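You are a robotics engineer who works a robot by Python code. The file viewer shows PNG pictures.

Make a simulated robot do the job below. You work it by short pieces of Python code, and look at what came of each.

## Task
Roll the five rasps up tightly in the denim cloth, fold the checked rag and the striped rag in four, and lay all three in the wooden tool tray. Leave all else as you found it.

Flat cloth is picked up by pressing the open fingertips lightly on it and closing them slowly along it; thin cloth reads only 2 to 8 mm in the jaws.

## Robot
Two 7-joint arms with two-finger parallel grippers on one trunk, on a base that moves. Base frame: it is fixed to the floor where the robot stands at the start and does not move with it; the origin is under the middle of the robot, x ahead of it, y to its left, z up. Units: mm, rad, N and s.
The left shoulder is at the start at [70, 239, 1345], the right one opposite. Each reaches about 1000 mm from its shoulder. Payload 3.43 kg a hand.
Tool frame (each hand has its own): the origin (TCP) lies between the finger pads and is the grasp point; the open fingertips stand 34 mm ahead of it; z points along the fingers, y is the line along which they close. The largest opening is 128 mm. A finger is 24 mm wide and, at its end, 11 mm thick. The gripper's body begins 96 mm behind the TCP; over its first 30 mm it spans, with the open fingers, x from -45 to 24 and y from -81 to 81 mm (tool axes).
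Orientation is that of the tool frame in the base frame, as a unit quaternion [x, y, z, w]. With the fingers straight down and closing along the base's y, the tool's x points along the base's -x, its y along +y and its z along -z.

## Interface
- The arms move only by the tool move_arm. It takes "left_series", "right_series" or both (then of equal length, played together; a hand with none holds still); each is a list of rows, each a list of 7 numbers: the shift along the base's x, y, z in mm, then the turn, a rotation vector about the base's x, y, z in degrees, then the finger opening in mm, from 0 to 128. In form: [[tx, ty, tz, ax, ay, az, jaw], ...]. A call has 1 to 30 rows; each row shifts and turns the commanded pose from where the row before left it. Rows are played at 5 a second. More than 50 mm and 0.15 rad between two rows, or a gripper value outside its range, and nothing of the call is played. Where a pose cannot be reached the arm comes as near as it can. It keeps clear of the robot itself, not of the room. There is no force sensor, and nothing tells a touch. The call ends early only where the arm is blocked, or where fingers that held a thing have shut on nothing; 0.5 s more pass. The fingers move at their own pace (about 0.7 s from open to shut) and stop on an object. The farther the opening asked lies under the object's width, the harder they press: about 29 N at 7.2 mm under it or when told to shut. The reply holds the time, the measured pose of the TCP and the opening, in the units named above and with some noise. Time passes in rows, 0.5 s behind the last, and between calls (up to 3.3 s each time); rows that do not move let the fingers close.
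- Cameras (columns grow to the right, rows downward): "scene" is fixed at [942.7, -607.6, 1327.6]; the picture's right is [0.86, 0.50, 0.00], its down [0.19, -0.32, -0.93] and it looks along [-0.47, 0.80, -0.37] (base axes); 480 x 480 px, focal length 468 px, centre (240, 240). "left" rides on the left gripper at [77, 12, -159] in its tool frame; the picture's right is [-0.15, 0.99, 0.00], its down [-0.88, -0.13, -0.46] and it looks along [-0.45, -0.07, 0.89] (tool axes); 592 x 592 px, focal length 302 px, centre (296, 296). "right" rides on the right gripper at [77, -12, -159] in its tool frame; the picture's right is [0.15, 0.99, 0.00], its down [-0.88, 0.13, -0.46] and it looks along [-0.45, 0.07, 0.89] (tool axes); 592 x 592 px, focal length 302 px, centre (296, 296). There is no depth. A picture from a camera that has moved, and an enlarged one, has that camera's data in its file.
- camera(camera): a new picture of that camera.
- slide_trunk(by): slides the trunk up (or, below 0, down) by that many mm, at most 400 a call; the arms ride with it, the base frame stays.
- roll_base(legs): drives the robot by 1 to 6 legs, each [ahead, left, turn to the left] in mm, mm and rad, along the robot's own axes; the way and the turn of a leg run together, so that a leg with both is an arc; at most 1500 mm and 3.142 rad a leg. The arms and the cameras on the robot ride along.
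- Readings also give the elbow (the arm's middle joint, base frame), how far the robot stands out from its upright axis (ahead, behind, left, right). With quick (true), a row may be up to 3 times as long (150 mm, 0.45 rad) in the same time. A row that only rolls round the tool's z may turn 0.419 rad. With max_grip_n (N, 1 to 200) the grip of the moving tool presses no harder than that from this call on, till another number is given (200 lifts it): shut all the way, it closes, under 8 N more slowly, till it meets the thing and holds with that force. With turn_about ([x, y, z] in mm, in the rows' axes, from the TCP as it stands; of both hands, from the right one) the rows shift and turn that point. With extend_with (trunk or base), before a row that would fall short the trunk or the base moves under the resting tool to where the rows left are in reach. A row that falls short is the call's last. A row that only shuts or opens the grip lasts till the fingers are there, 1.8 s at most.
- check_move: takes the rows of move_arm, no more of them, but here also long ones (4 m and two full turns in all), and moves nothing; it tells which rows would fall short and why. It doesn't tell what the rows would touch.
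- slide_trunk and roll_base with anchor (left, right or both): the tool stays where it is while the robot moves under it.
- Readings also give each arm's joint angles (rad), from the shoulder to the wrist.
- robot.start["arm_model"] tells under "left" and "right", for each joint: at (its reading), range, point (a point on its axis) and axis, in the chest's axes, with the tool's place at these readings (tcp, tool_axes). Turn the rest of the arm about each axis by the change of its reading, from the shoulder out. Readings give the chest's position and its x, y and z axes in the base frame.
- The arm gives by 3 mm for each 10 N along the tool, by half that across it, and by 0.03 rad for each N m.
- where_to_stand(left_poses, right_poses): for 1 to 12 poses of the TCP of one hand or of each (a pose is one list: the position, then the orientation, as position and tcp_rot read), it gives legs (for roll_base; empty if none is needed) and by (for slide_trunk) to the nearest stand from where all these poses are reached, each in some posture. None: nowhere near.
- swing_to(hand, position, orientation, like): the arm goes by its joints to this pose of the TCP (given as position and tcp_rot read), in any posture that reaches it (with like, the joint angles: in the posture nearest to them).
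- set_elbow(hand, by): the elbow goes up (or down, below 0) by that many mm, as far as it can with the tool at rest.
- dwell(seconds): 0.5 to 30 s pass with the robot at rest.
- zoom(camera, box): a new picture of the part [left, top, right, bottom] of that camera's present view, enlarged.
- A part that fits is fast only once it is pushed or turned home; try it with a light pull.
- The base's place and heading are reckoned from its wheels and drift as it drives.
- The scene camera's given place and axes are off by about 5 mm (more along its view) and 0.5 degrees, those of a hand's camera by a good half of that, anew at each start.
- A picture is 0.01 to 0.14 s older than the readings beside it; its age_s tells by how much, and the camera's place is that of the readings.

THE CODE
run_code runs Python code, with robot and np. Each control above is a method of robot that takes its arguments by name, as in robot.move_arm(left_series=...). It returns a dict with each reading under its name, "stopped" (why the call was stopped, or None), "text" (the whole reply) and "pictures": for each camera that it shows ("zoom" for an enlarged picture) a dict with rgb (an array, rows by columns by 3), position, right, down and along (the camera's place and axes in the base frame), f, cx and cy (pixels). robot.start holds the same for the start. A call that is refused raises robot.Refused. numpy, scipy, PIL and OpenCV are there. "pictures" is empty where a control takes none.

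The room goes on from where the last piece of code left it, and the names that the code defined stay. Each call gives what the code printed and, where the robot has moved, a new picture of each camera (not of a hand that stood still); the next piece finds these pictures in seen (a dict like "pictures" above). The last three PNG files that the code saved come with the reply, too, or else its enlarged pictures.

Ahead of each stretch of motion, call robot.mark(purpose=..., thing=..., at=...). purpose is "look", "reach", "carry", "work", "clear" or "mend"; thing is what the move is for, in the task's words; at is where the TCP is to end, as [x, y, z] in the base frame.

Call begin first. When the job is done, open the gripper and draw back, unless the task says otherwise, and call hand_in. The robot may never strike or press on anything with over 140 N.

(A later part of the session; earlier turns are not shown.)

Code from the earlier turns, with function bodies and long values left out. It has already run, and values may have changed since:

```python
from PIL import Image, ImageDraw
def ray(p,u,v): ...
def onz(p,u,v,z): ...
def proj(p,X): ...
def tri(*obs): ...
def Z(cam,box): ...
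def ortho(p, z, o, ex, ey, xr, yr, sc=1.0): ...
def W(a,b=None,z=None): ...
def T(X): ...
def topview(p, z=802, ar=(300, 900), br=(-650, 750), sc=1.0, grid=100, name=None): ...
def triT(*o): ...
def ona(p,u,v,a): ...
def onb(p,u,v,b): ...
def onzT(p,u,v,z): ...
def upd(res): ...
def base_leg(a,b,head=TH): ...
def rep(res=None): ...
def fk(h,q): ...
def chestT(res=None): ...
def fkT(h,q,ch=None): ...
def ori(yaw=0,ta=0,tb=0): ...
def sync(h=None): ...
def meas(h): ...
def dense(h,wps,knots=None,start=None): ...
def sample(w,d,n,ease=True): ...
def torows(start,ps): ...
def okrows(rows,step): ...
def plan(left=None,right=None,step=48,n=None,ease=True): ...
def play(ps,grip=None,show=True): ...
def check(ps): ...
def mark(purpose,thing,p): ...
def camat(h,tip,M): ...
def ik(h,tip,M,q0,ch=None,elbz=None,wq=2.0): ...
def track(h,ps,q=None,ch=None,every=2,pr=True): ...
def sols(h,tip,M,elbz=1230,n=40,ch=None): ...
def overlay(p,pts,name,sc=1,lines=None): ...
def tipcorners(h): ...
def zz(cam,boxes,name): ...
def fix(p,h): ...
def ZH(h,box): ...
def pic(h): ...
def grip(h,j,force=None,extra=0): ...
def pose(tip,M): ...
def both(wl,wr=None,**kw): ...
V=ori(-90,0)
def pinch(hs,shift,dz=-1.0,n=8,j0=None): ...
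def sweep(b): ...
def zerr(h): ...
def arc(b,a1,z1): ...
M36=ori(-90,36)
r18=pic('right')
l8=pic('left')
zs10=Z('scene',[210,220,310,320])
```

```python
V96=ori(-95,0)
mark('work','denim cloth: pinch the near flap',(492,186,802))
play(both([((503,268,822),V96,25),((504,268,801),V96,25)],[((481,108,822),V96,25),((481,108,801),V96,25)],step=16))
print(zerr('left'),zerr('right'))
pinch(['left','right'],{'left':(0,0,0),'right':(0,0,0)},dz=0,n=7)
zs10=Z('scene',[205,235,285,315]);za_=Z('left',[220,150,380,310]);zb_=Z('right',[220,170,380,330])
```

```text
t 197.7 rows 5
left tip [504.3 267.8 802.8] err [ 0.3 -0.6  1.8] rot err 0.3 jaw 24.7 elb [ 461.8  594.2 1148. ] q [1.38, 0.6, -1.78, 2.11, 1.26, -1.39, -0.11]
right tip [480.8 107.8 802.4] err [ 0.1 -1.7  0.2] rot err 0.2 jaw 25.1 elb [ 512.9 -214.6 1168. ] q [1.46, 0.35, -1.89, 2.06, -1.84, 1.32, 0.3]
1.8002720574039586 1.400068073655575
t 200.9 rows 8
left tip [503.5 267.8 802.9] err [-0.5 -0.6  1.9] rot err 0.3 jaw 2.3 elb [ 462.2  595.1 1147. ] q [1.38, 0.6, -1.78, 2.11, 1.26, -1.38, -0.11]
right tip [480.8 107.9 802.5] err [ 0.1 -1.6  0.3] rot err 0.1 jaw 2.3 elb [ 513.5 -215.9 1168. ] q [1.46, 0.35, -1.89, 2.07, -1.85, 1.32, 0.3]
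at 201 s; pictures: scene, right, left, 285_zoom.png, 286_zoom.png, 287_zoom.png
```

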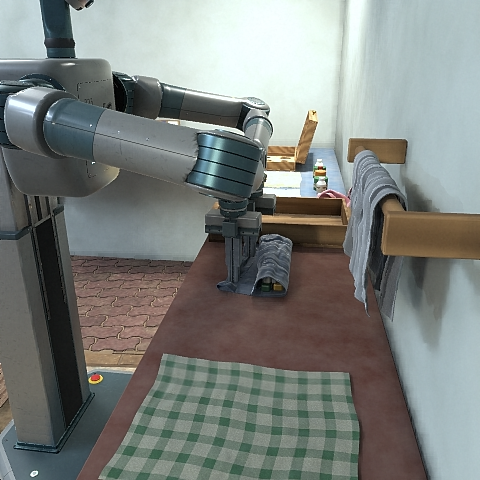

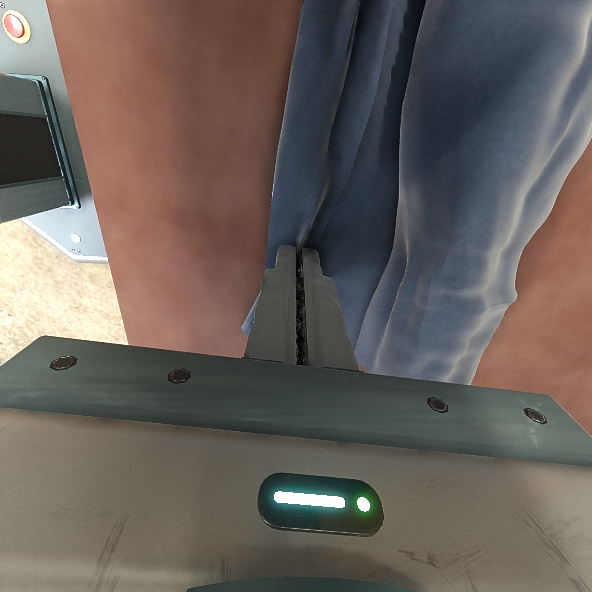

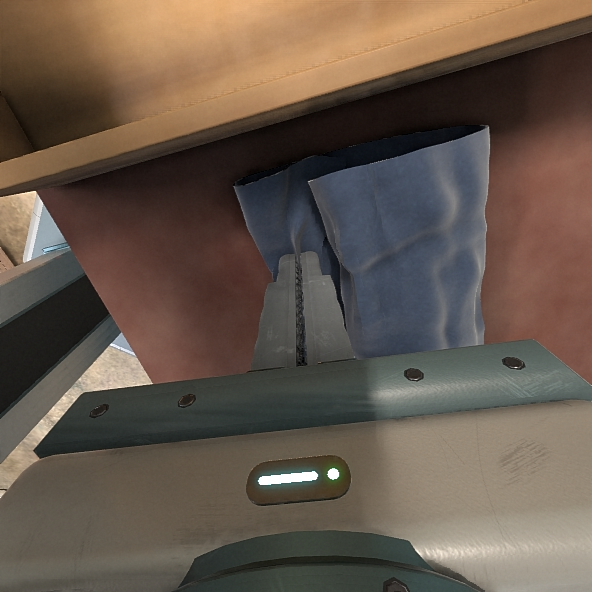

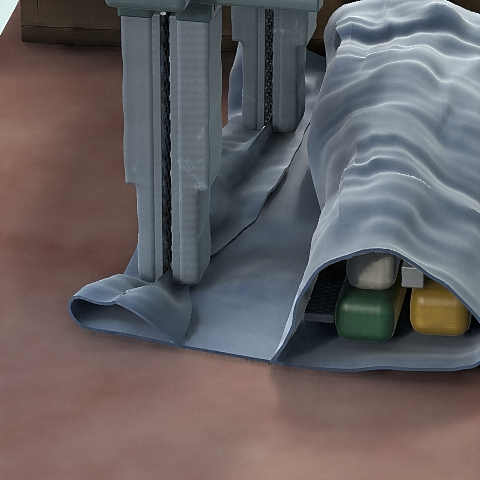

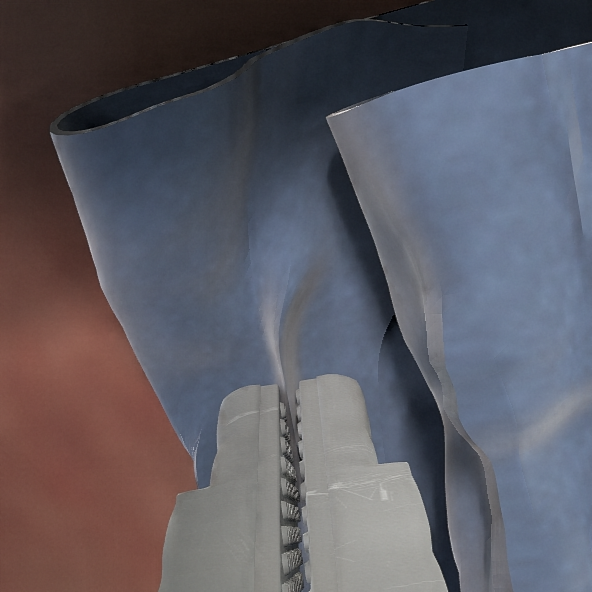

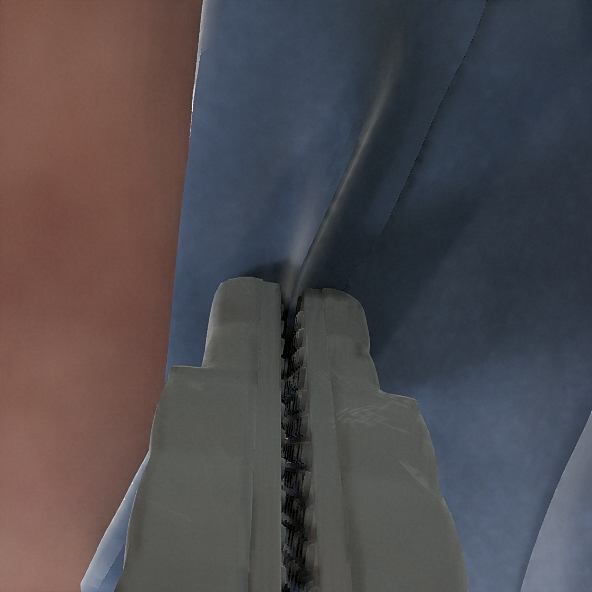

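```python
mark('work','denim cloth: near flap round the bundle',(625,186,832))
play(both([((490,268,810),ori(-95,2),0),((474,268,830),ori(-94,6),0),((478,268,864),ori(-93,11),0),((504,268,892),ori(-92,13),0)],
          [((476,108,812),ori(-95,2),0),((468,108,832),ori(-94,6),0),((472,107,866),ori(-93,11),0),((498,106,894),ori(-92,13),0)],step=18))
zs10=Z('scene',[210,205,310,305]);za_=Z('left',[180,110,440,370]);zb_=Z('right',[180,110,440,370])
```

```text
t 203.5 rows 10
left tip [504.  267.8 891.7] err [-0.  -0.6 -0.3] rot err 0.4 jaw 2.3 elb [ 466.3  599.9 1197. ] q [1.51, 0.61, -1.73, 2.36, 1.17, -1.52, 0.16]
right tip [498.1 105.5 893.7] err [ 0.4 -2.  -1.5] rot err 0.2 jaw 2.3 elb [ 518.2 -212.4 1238. ] q [1.62, 0.34, -1.84, 2.26, -1.91, 1.43, 0.44]
at 204 s; pictures: scene, right, left, 290_zoom.png, 291_zoom.png, 292_zoom.png
```

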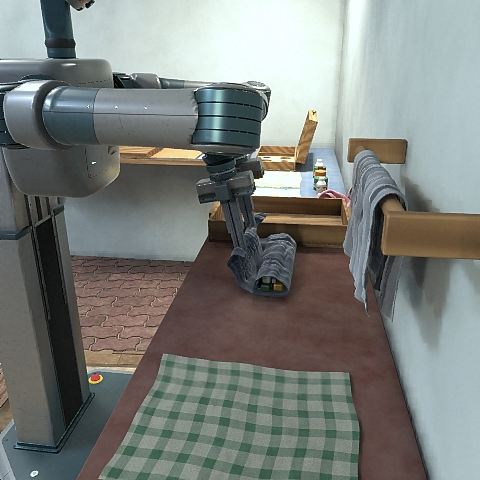

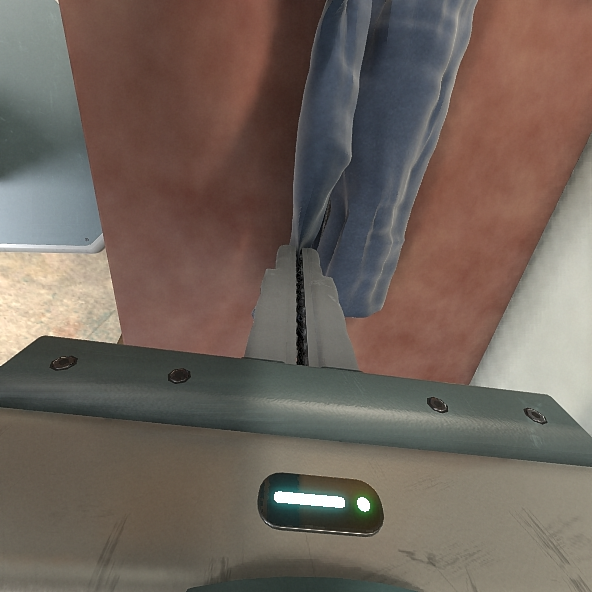

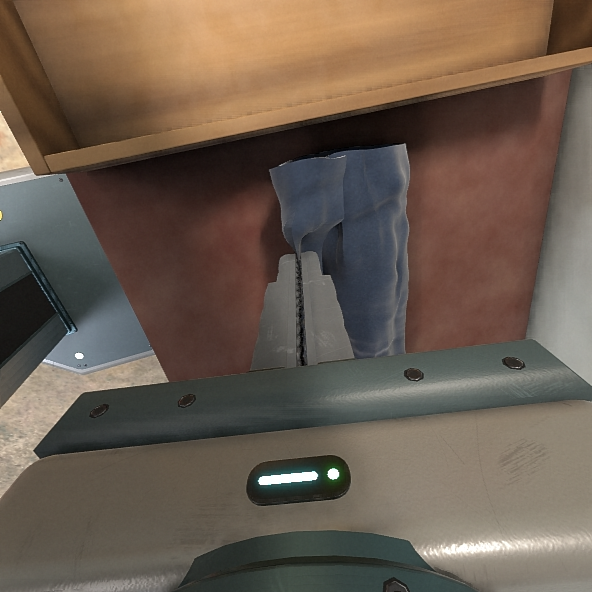

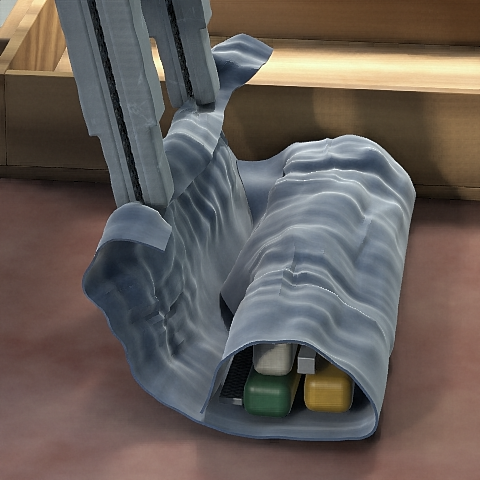

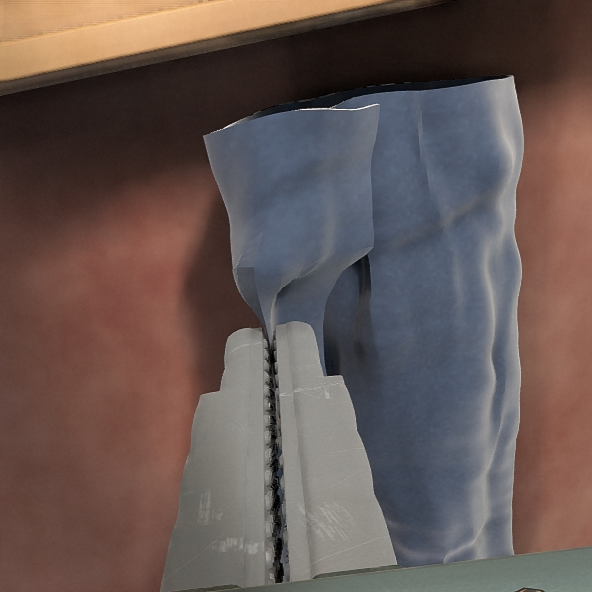

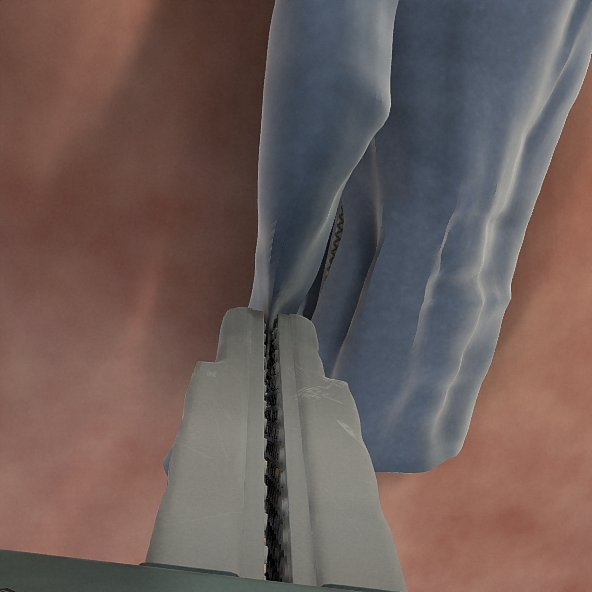

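```python
zs10=Z('scene',[245,222,295,272]);za_=Z('left',[270,130,390,290])
```

```text
at 204 s; pictures: 294_zoom.png, 295_zoom.png
```

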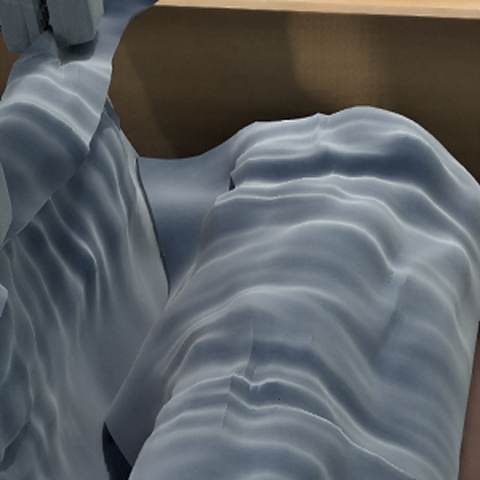

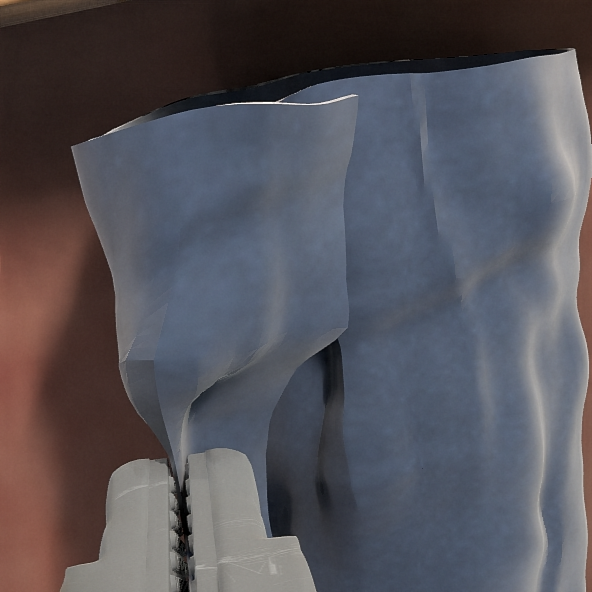

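```python
play(both([((514,268,872),ori(-92,14),0),((536,268,864),ori(-91,10),0)],[((514,106,880),ori(-92,14),0),((534,105,872),ori(-91,10),0)],step=10))
zs10=Z('scene',[215,210,315,310]);za_=Z('left',[200,110,420,330])
```

```text
t 205.5 rows 7
left tip [536.  267.4 863.4] err [-0.  -1.  -0.6] rot err 0.2 jaw 2.3 elb [ 464.5  600.6 1182. ] q [1.47, 0.61, -1.74, 2.21, 1.19, -1.45, 0.04]
right tip [533.7 104.5 871.8] err [ 0.  -2.  -1.4] rot err 0.4 jaw 2.3 elb [ 516.4 -219.3 1228. ] q [1.6, 0.36, -1.86, 2.11, -1.87, 1.36, 0.27]
at 205 s; pictures: scene, right, left, 297_zoom.png, 298_zoom.png
```

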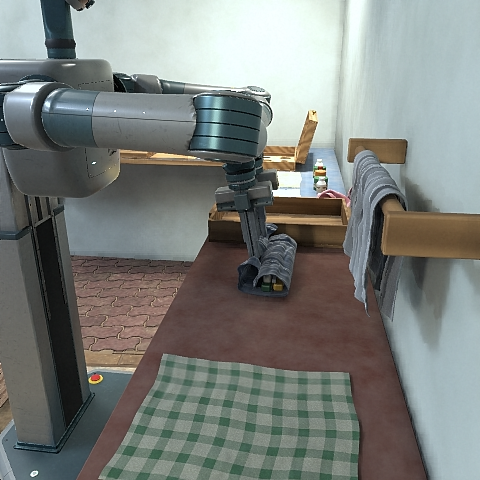

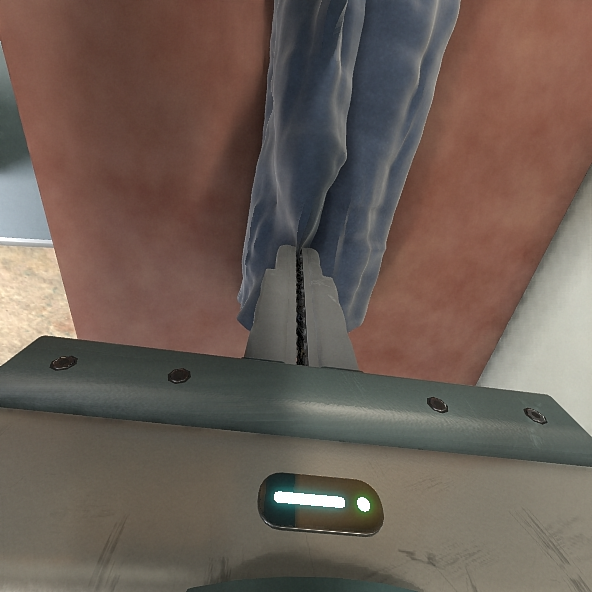

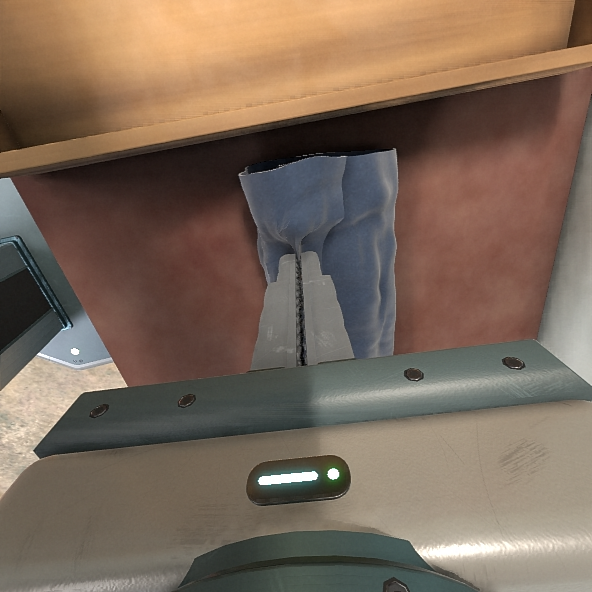

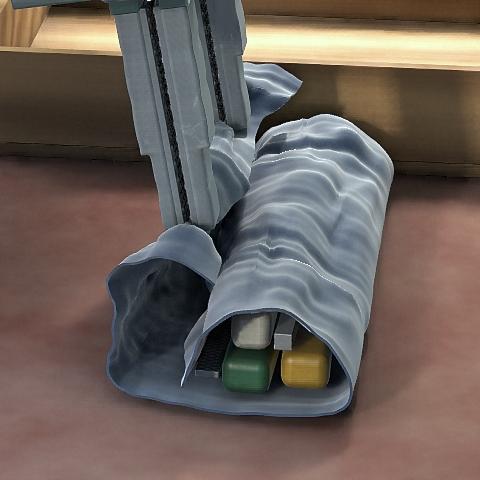

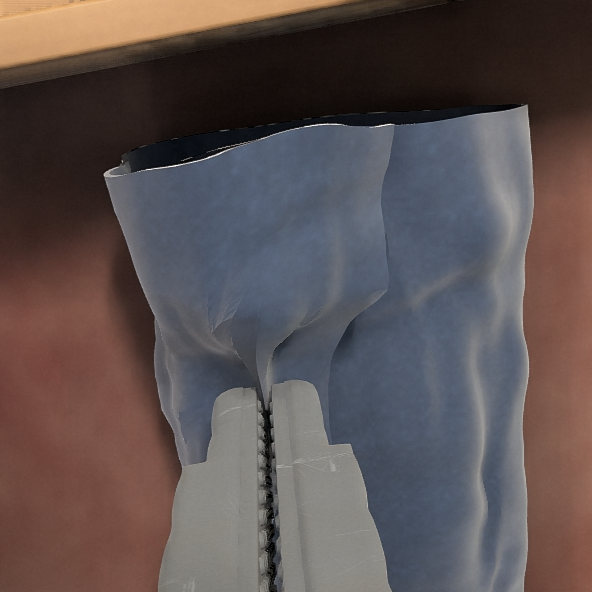

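```python
play(both([((546,268,882),ori(-91,10),0),((576,268,888),ori(-90,2),0),((602,268,868),ori(-90,-12),0),((615,268,846),ori(-90,-24),0)],
          [((540,104,900),ori(-91,10),0),((574,102,900),ori(-90,2),0),((602,101,874),ori(-90,-12),0),((615,100,848),ori(-90,-24),0)],step=14))
zs10=Z('scene',[230,220,320,310]);za_=Z('left',[180,110,400,330]);zb_=Z('right',[180,130,400,350])
```

```text
t 209.4 rows 18
left tip [614.7 266.7 846. ] err [-0.3 -1.7  0. ] rot err 0.3 jaw 2.3 elb [ 500.3  517.5 1160. ] q [1.42, 0.4, -1.66, 1.35, 1.8, -1.63, -0.64]
right tip [615.4 100.8 848.6] err [ 0.7 -0.7 -0.6] rot err 0.4 jaw 2.3 elb [ 524.  -167.2 1174. ] q [1.46, 0.24, -1.74, 1.26, -1.26, 1.56, -0.57]
at 209 s; pictures: scene, right, left, 301_zoom.png, 302_zoom.png, 303_zoom.png
```

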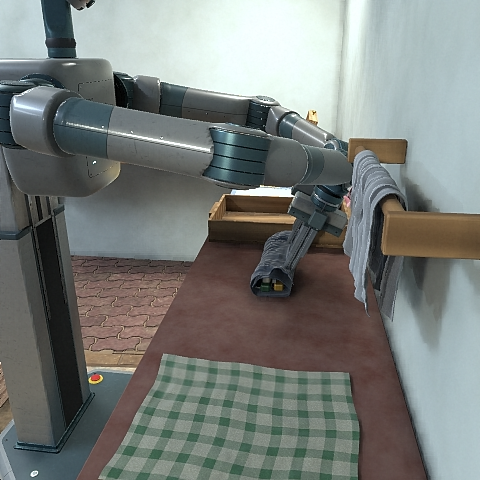

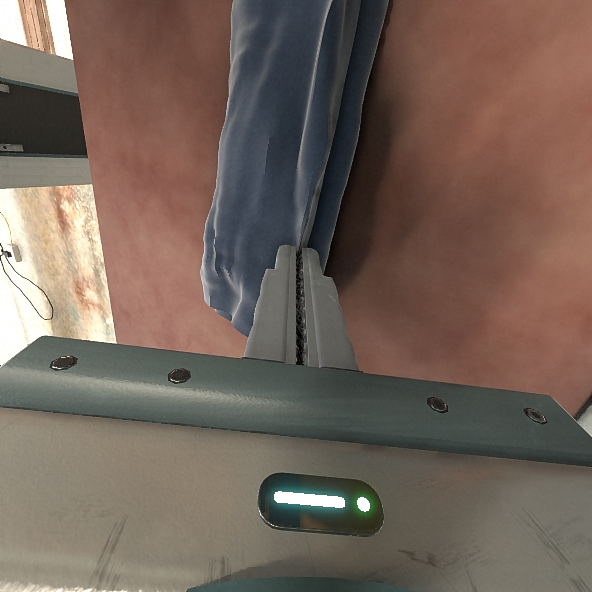

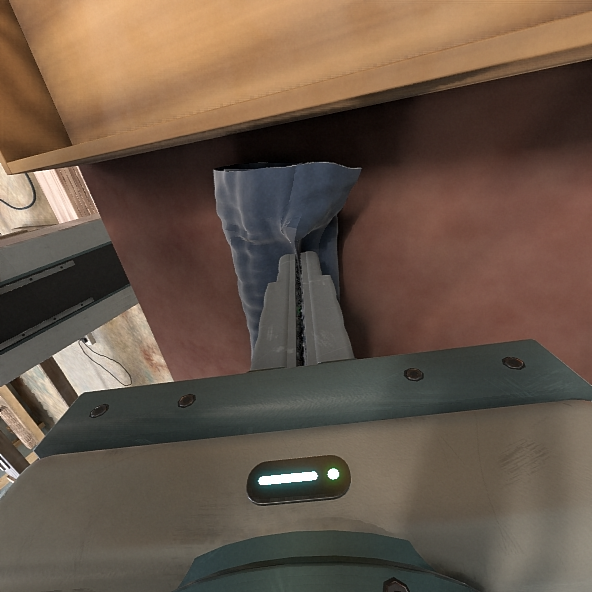

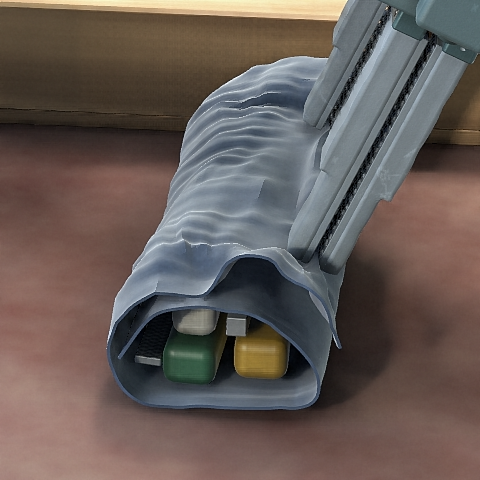

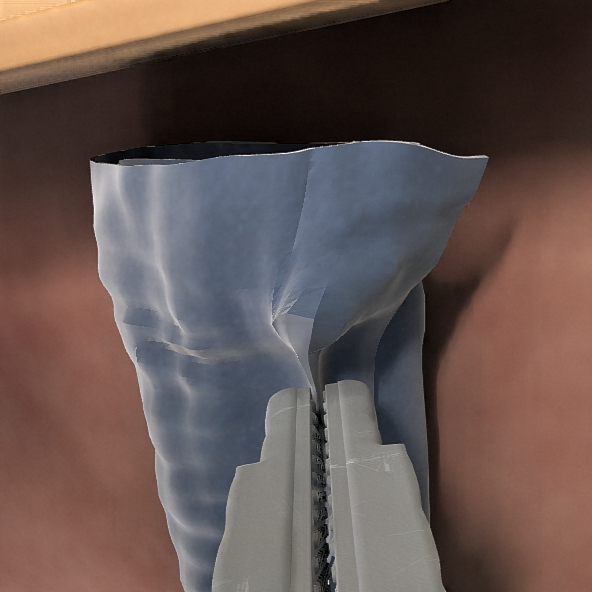

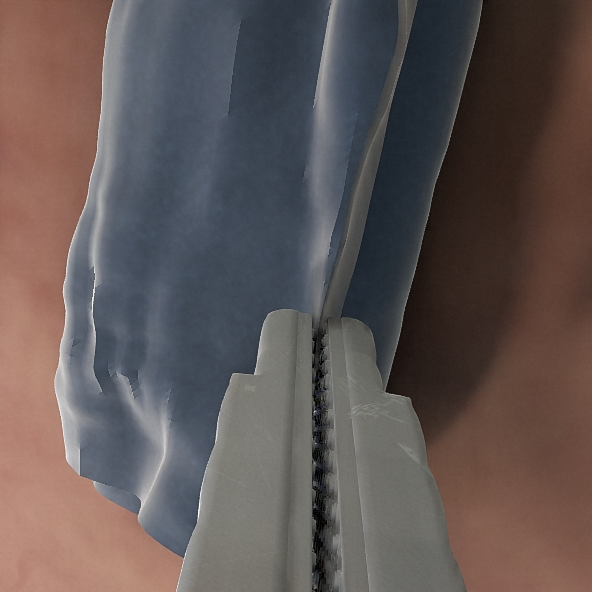

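```python
play(both([((623,268,835),ori(-90,-28),0),((626,268,823),ori(-90,-29),0)],[((623,100,836),ori(-90,-28),0),((626,100,824),ori(-90,-29),0)],step=6))
zs10=Z('scene',[235,225,315,305]);za_=Z('left',[180,110,400,330]);zb_=Z('right',[180,130,400,350])
```

```text
t 211.6 rows 8
left tip [626.2 266.6 823. ] err [ 0.2 -1.8  0. ] rot err 0.2 jaw 2.3 elb [ 506.5  485.6 1141. ] q [1.37, 0.33, -1.67, 1.14, 1.83, -1.7, -0.76]
right tip [626.5 100.3 824.4] err [ 0.8 -1.2 -0.8] rot err 0.2 jaw 2.3 elb [ 524.  -135.8 1151. ] q [1.41, 0.16, -1.74, 1.04, -1.22, 1.64, -0.71]
at 212 s; pictures: scene, right, left, 306_zoom.png, 307_zoom.png, 308_zoom.png
```

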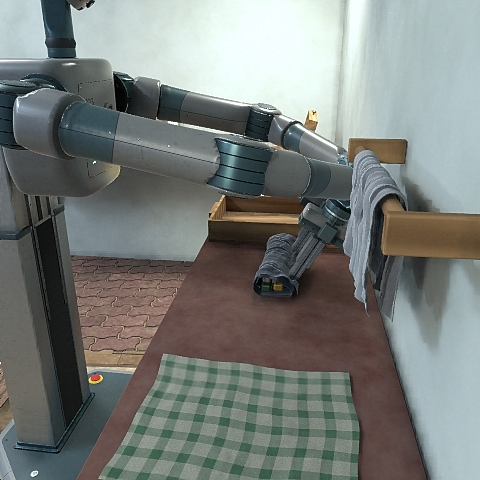

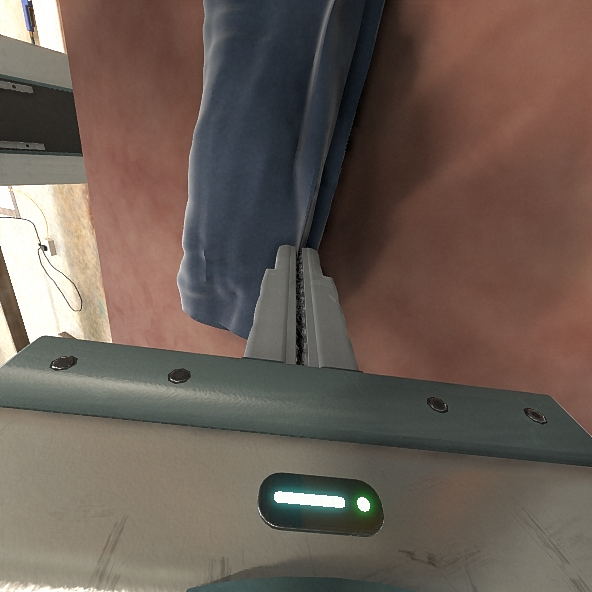

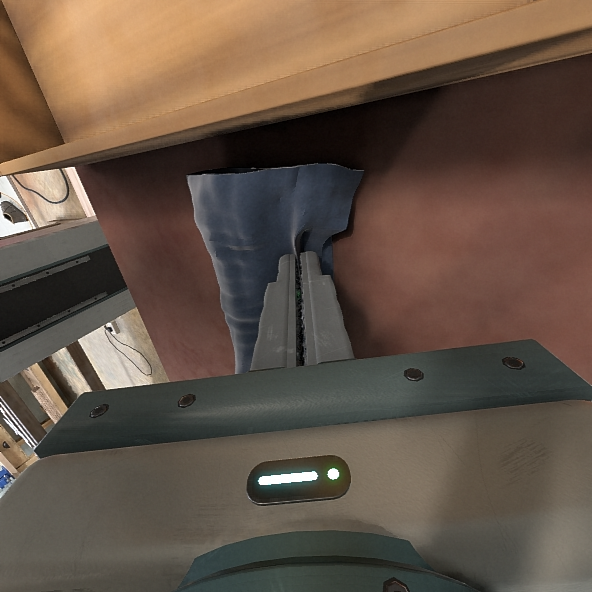

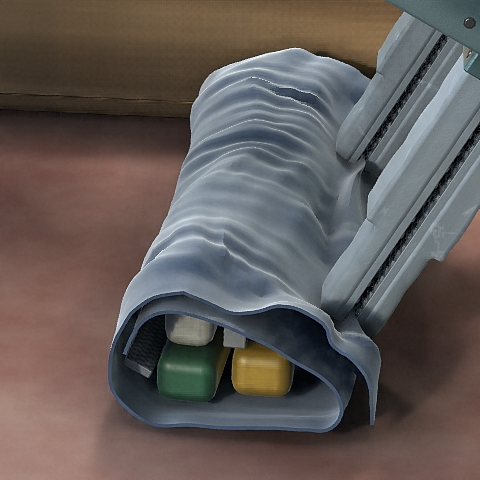

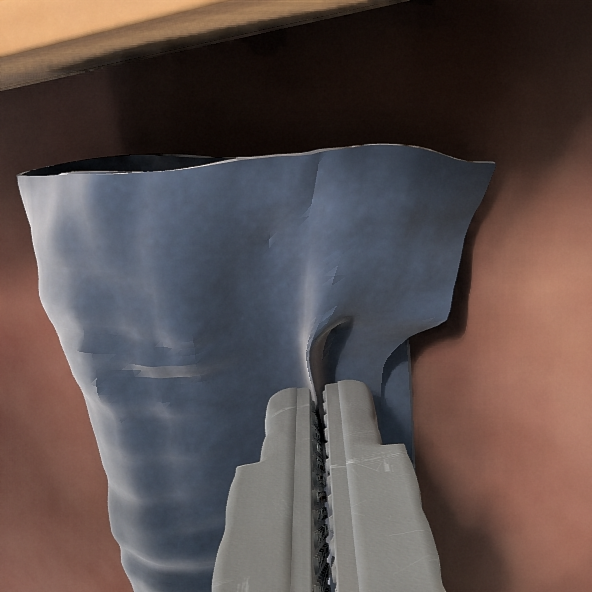

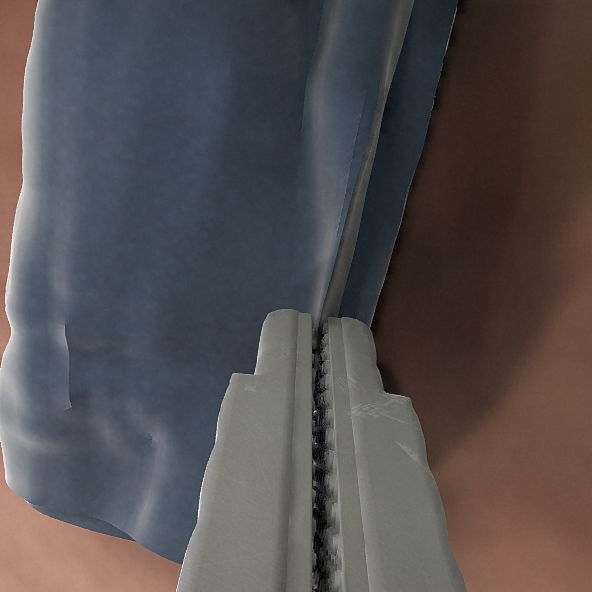

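```python
mark('work','denim cloth: smooth the slack out of the inner turn',(556,186,856))
wl=[((628,268,812),ori(-90,-29),0),((622.5,268,811),ori(-90,-29),0),((622,268,826),ori(-90,-28),0),((621,268,842),ori(-90,-24),0),((604,268,851),ori(-90,-14),0)]
wr=[((628,100,812),ori(-90,-29),0),((622.5,100,811),ori(-90,-29),0),((622,100,823),ori(-90,-28),0),((611,100,837),ori(-90,-24),0),((597,100,852),ori(-90,-14),0)]
play(both(wl,wr,step=8))
zs10=Z('scene',[230,220,315,305]);za_=Z('left',[180,110,400,330])
```

```text
t 215.7 rows 19
left tip [604.3 266.5 850.8] err [ 0.3 -1.9 -0.2] rot err 0.3 jaw 2.3 elb [ 490.   549.9 1173. ] q [1.45, 0.48, -1.68, 1.59, 1.68, -1.52, -0.48]
right tip [597.6 100.  852.1] err [ 0.9 -1.5 -1.1] rot err 0.2 jaw 2.3 elb [ 520.4 -199.3 1195. ] q [1.52, 0.31, -1.78, 1.53, -1.39, 1.42, -0.37]
at 216 s; pictures: scene, right, left, 311_zoom.png, 312_zoom.png
```

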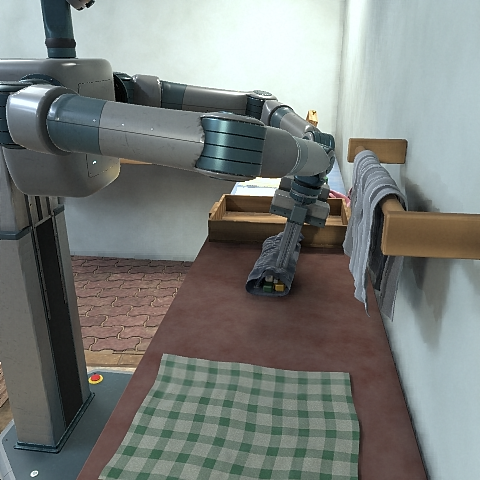

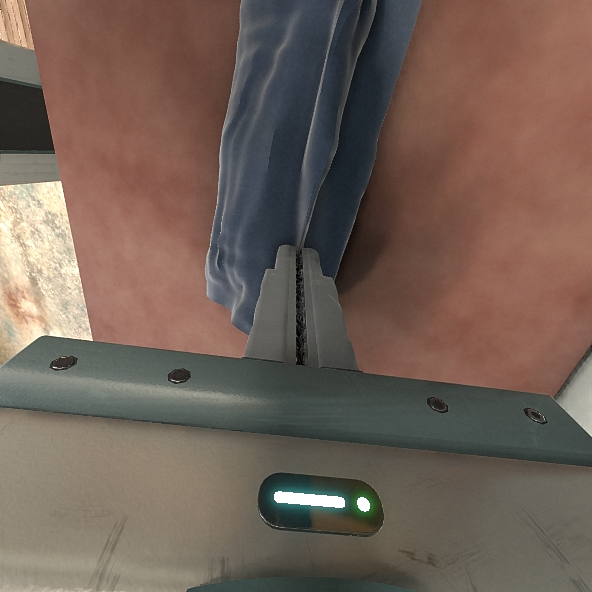

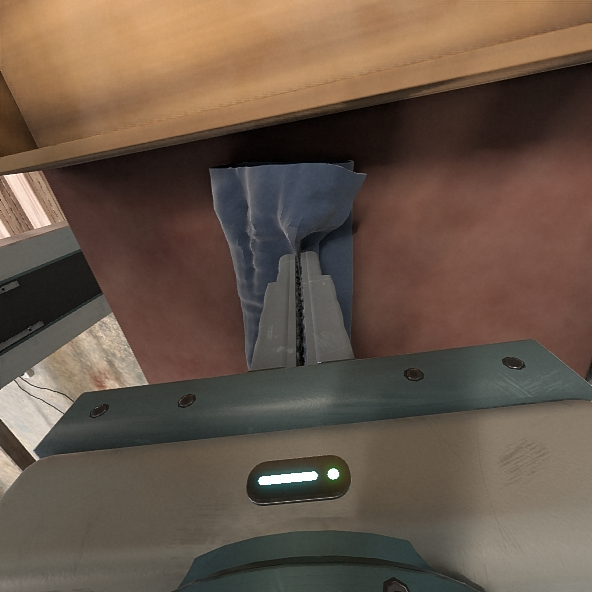

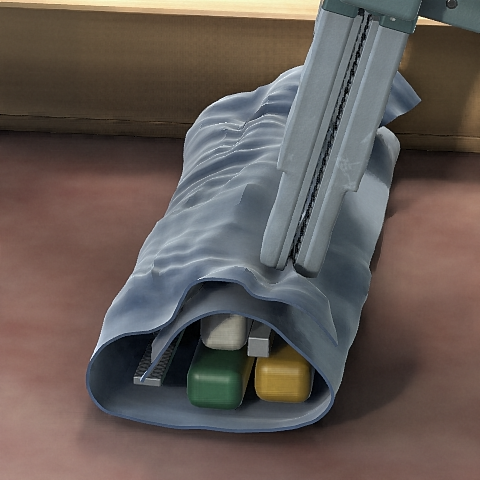

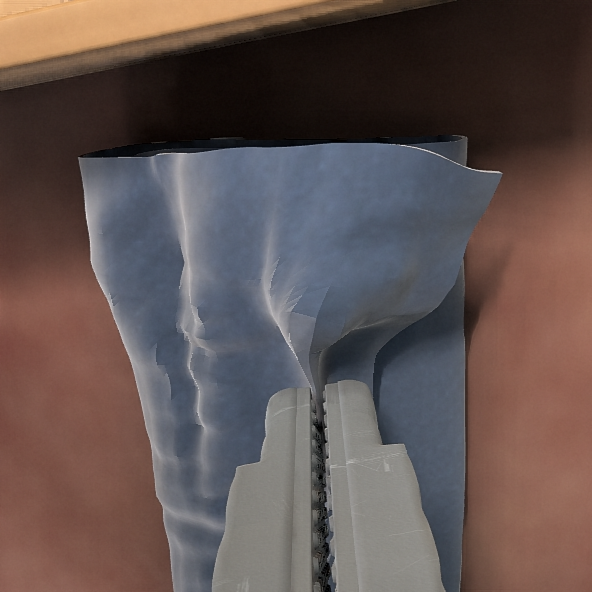

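```python
mark('work','denim cloth: wind the outer turn taut',(626,186,826))
wl=[((596,268,866),ori(-90,-10),0),((570,268,896),ori(-90,-2),0),((552,268,920),ori(-90,4),0)]
wr=[((590,100,868),ori(-90,-10),0),((564,100,898),ori(-90,-2),0),((546,100,922),ori(-90,4),0)]
play(both(wl,wr,step=14))
zs10=Z('scene',[220,205,320,305]);za_=Z('left',[180,110,400,330])
```

```text
t 218.2 rows 10
left tip [552.3 266.7 919.6] err [ 0.3 -1.7 -0.4] rot err 0.4 jaw 2.3 elb [ 467.8  598.2 1223. ] q [1.57, 0.61, -1.68, 2.1, 1.45, -1.47, -0.08]
right tip [546.8 100.1 921.8] err [ 1.1 -1.4 -1.4] rot err 0.3 jaw 2.3 elb [ 511.  -232.2 1263. ] q [1.68, 0.39, -1.79, 2.02, -1.63, 1.36, 0.08]
at 218 s; pictures: scene, right, left, 315_zoom.png, 316_zoom.png
```

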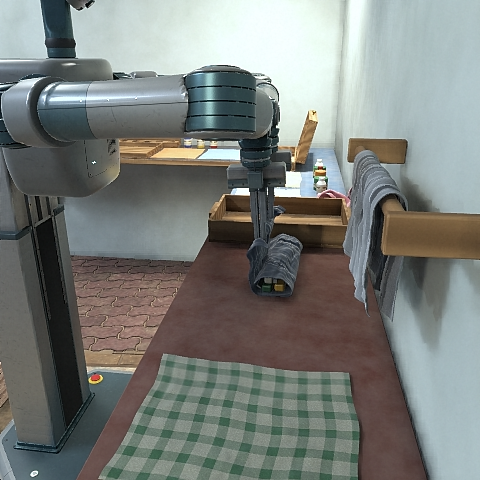

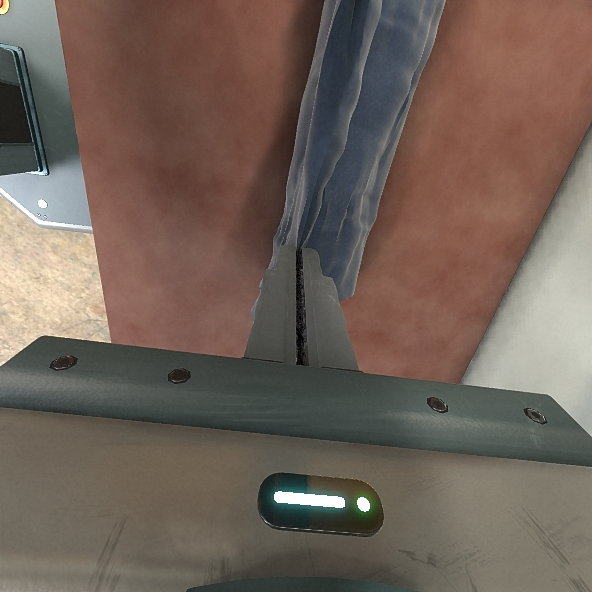

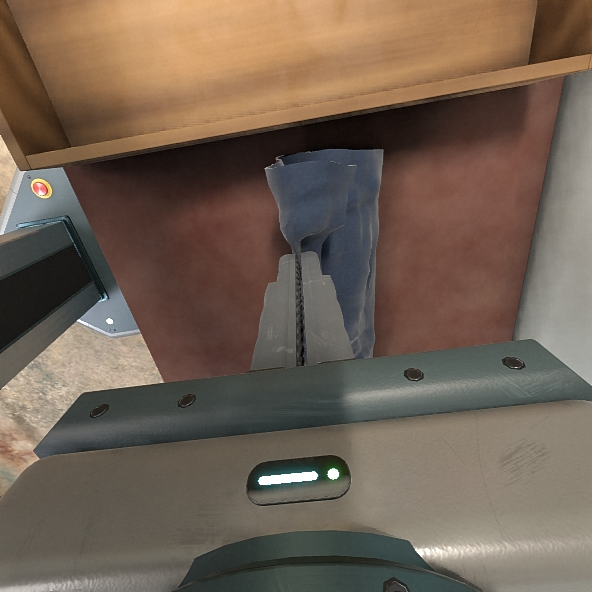

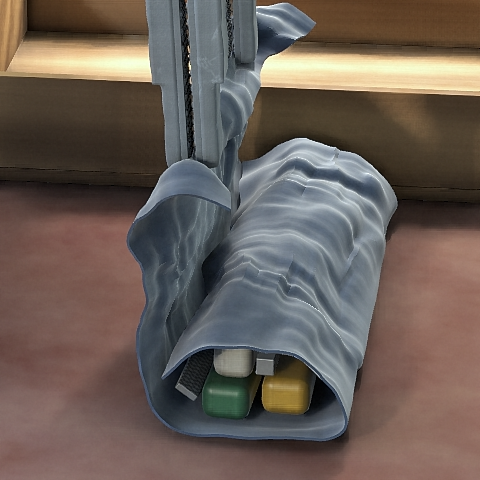

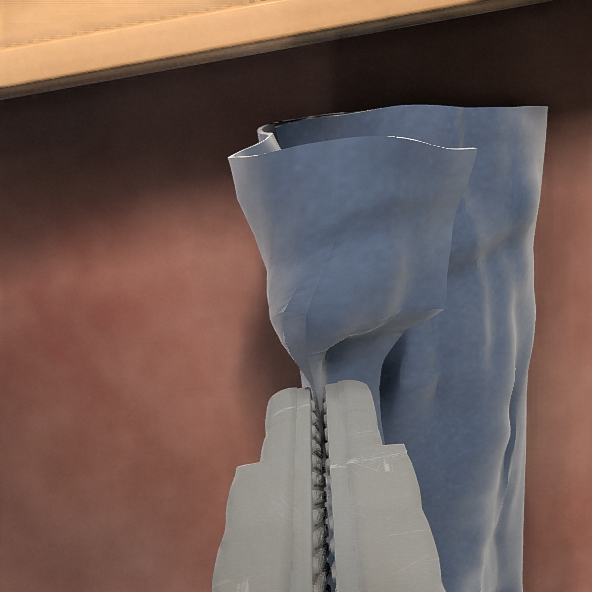

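```python
play(both([((566,268,929),ori(-90,3),0)],[((561,100,931),ori(-90,3),0)],step=4))
zs10=Z('scene',[235,225,315,305])
```

```text
t 220.2 rows 7
left tip [566.4 267.  928.3] err [ 0.4 -1.4 -0.7] rot err 0.1 jaw 2.3 elb [ 470.7  594.8 1228. ] q [1.59, 0.6, -1.66, 2.04, 1.49, -1.48, -0.13]
right tip [561.4 100.1 930.8] err [ 0.7 -1.4 -1.4] rot err 0.2 jaw 2.3 elb [ 510.1 -231.8 1267. ] q [1.69, 0.39, -1.78, 1.97, -1.59, 1.38, 0.02]
at 220 s; pictures: scene, right, left, 319_zoom.png
```

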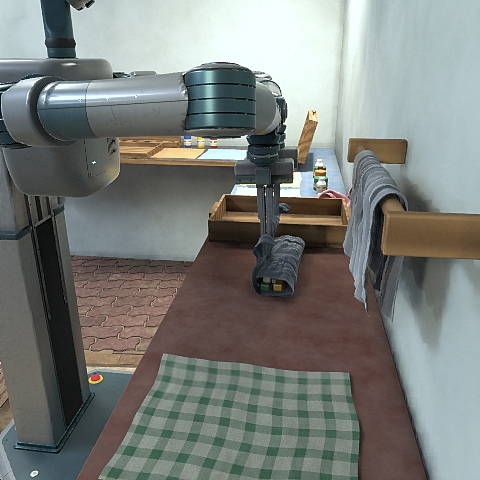

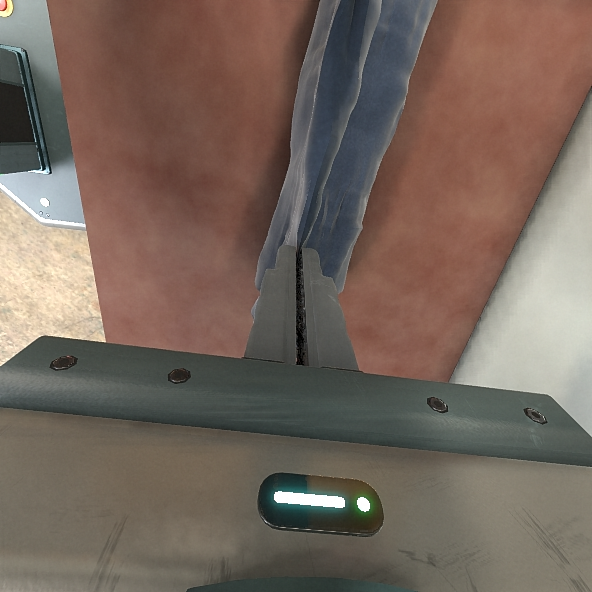

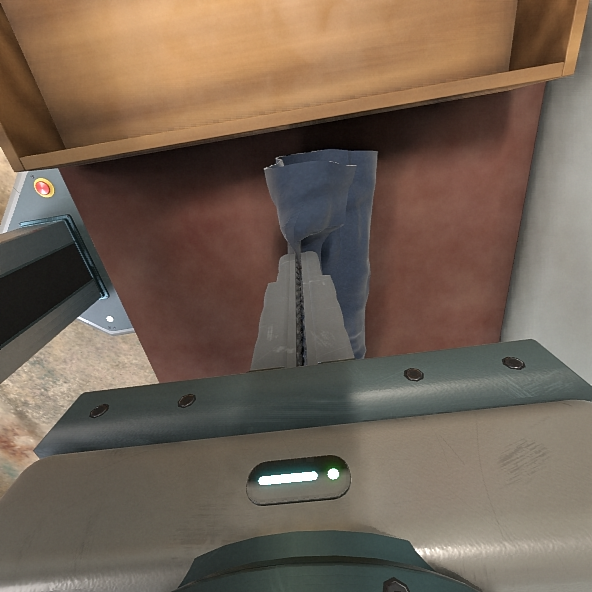

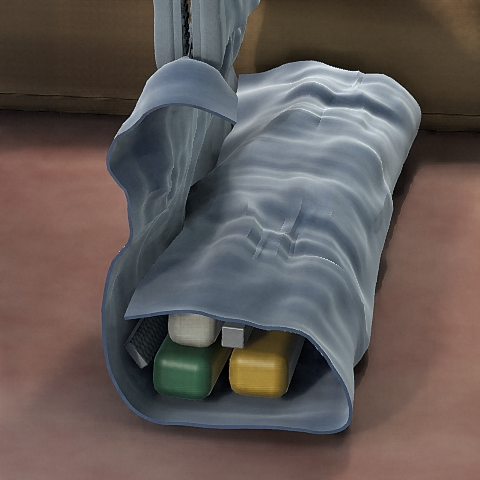

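```python
mark('work','denim cloth: smooth the slack out of the inner turn',(575,186,853))
def P(b,L): return [((a,b,z),ori(-90,t),0) for a,z,t in L]
wl=P(268,[(600,908,-6),(627,876,-16),(638,842,-24),(637,820,-27),(626,812,-28)])
wr=P(100,[(598,910,-6),(626,877,-16),(637,843,-24),(636,821,-27),(625,812,-28)])
play(both(wl,wr,step=16))
zs10=Z('scene',[235,225,315,305]);za_=Z('left',[180,110,400,330])
```

```text
t 223.7 rows 15
left tip [627.3 266.5 812. ] err [ 1.3 -1.9  0. ] rot err 0.3 jaw 2.3 elb [ 506.4  487.9 1141. ] q [1.38, 0.33, -1.7, 1.15, 1.83, -1.65, -0.76]
right tip [625.9 100.5 812.9] err [ 1.2 -1.  -0.3] rot err 0.3 jaw 2.3 elb [ 523.8 -139.  1147. ] q [1.4, 0.17, -1.76, 1.06, -1.24, 1.6, -0.7]
at 224 s; pictures: scene, right, left, 322_zoom.png, 323_zoom.png
```

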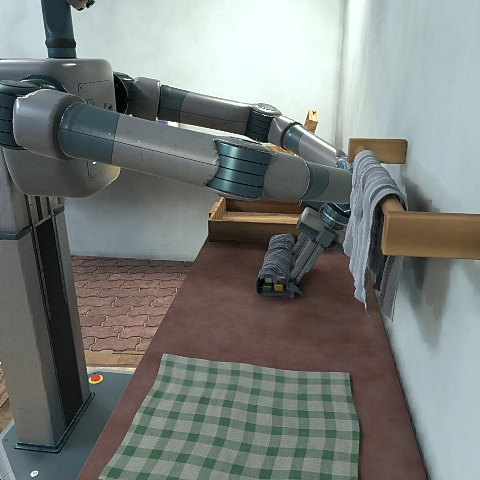

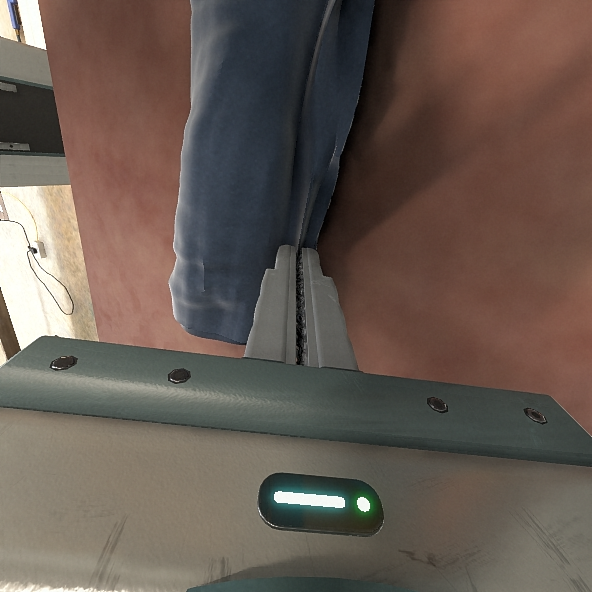

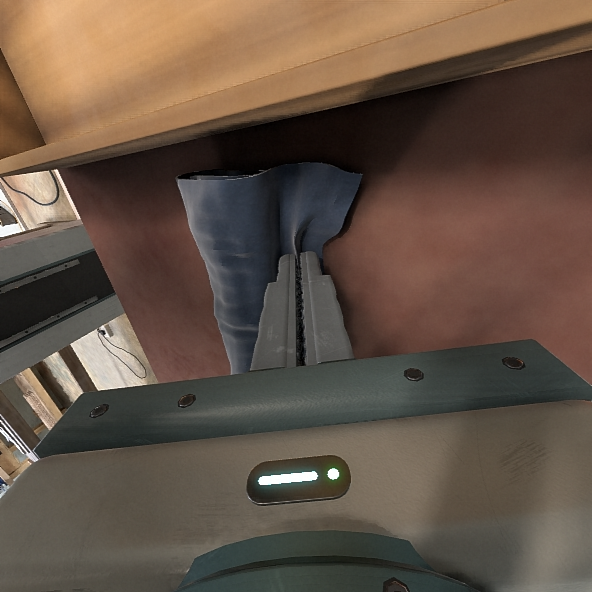

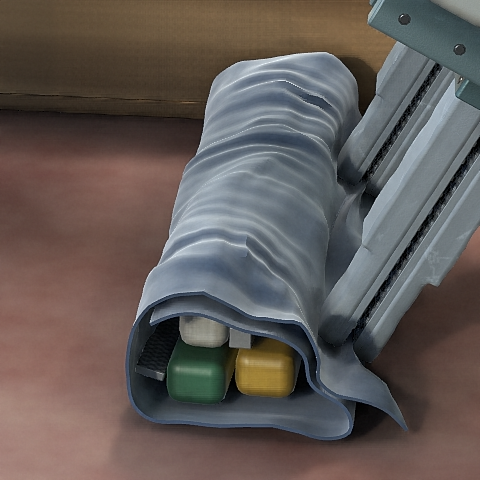

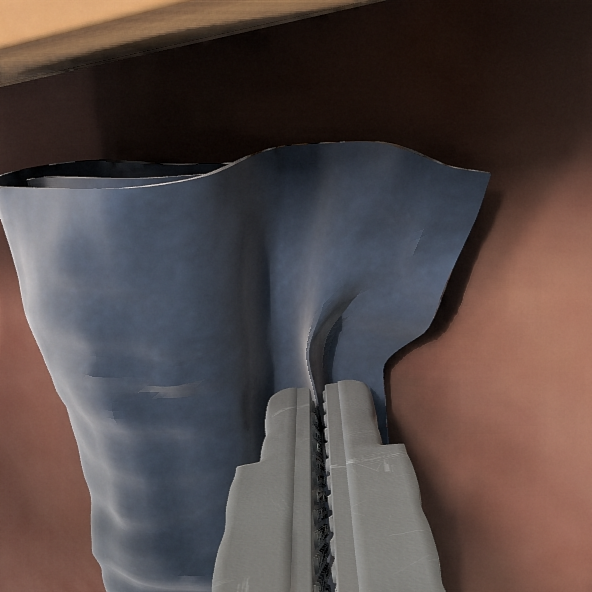

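```python
wl=P(268,[(621,816,-28),(620,828,-27),(619,842,-24),(604,849,-14),(584,851,-4)])
wr=P(100,[(621,816,-28),(620,824,-27),(608,836,-24),(595,850,-14),(580,854,-4)])
play(both(wl,wr,step=8))
zs10=Z('scene',[225,220,310,305]);za_=Z('left',[180,110,400,330])
```

```text
t 228.9 rows 24
left tip [584.4 266.6 850.8] err [ 0.4 -1.8 -0.2] rot err 0.4 jaw 2.3 elb [ 478.3  576.5 1185. ] q [1.48, 0.55, -1.72, 1.84, 1.51, -1.42, -0.29]
right tip [580.9 100.  854.3] err [ 1.2 -1.5 -0.9] rot err 0.5 jaw 2.3 elb [ 516.2 -217.1 1212. ] q [1.56, 0.35, -1.82, 1.76, -1.56, 1.33, -0.16]
at 229 s; pictures: scene, right, left, 326_zoom.png, 327_zoom.png
```

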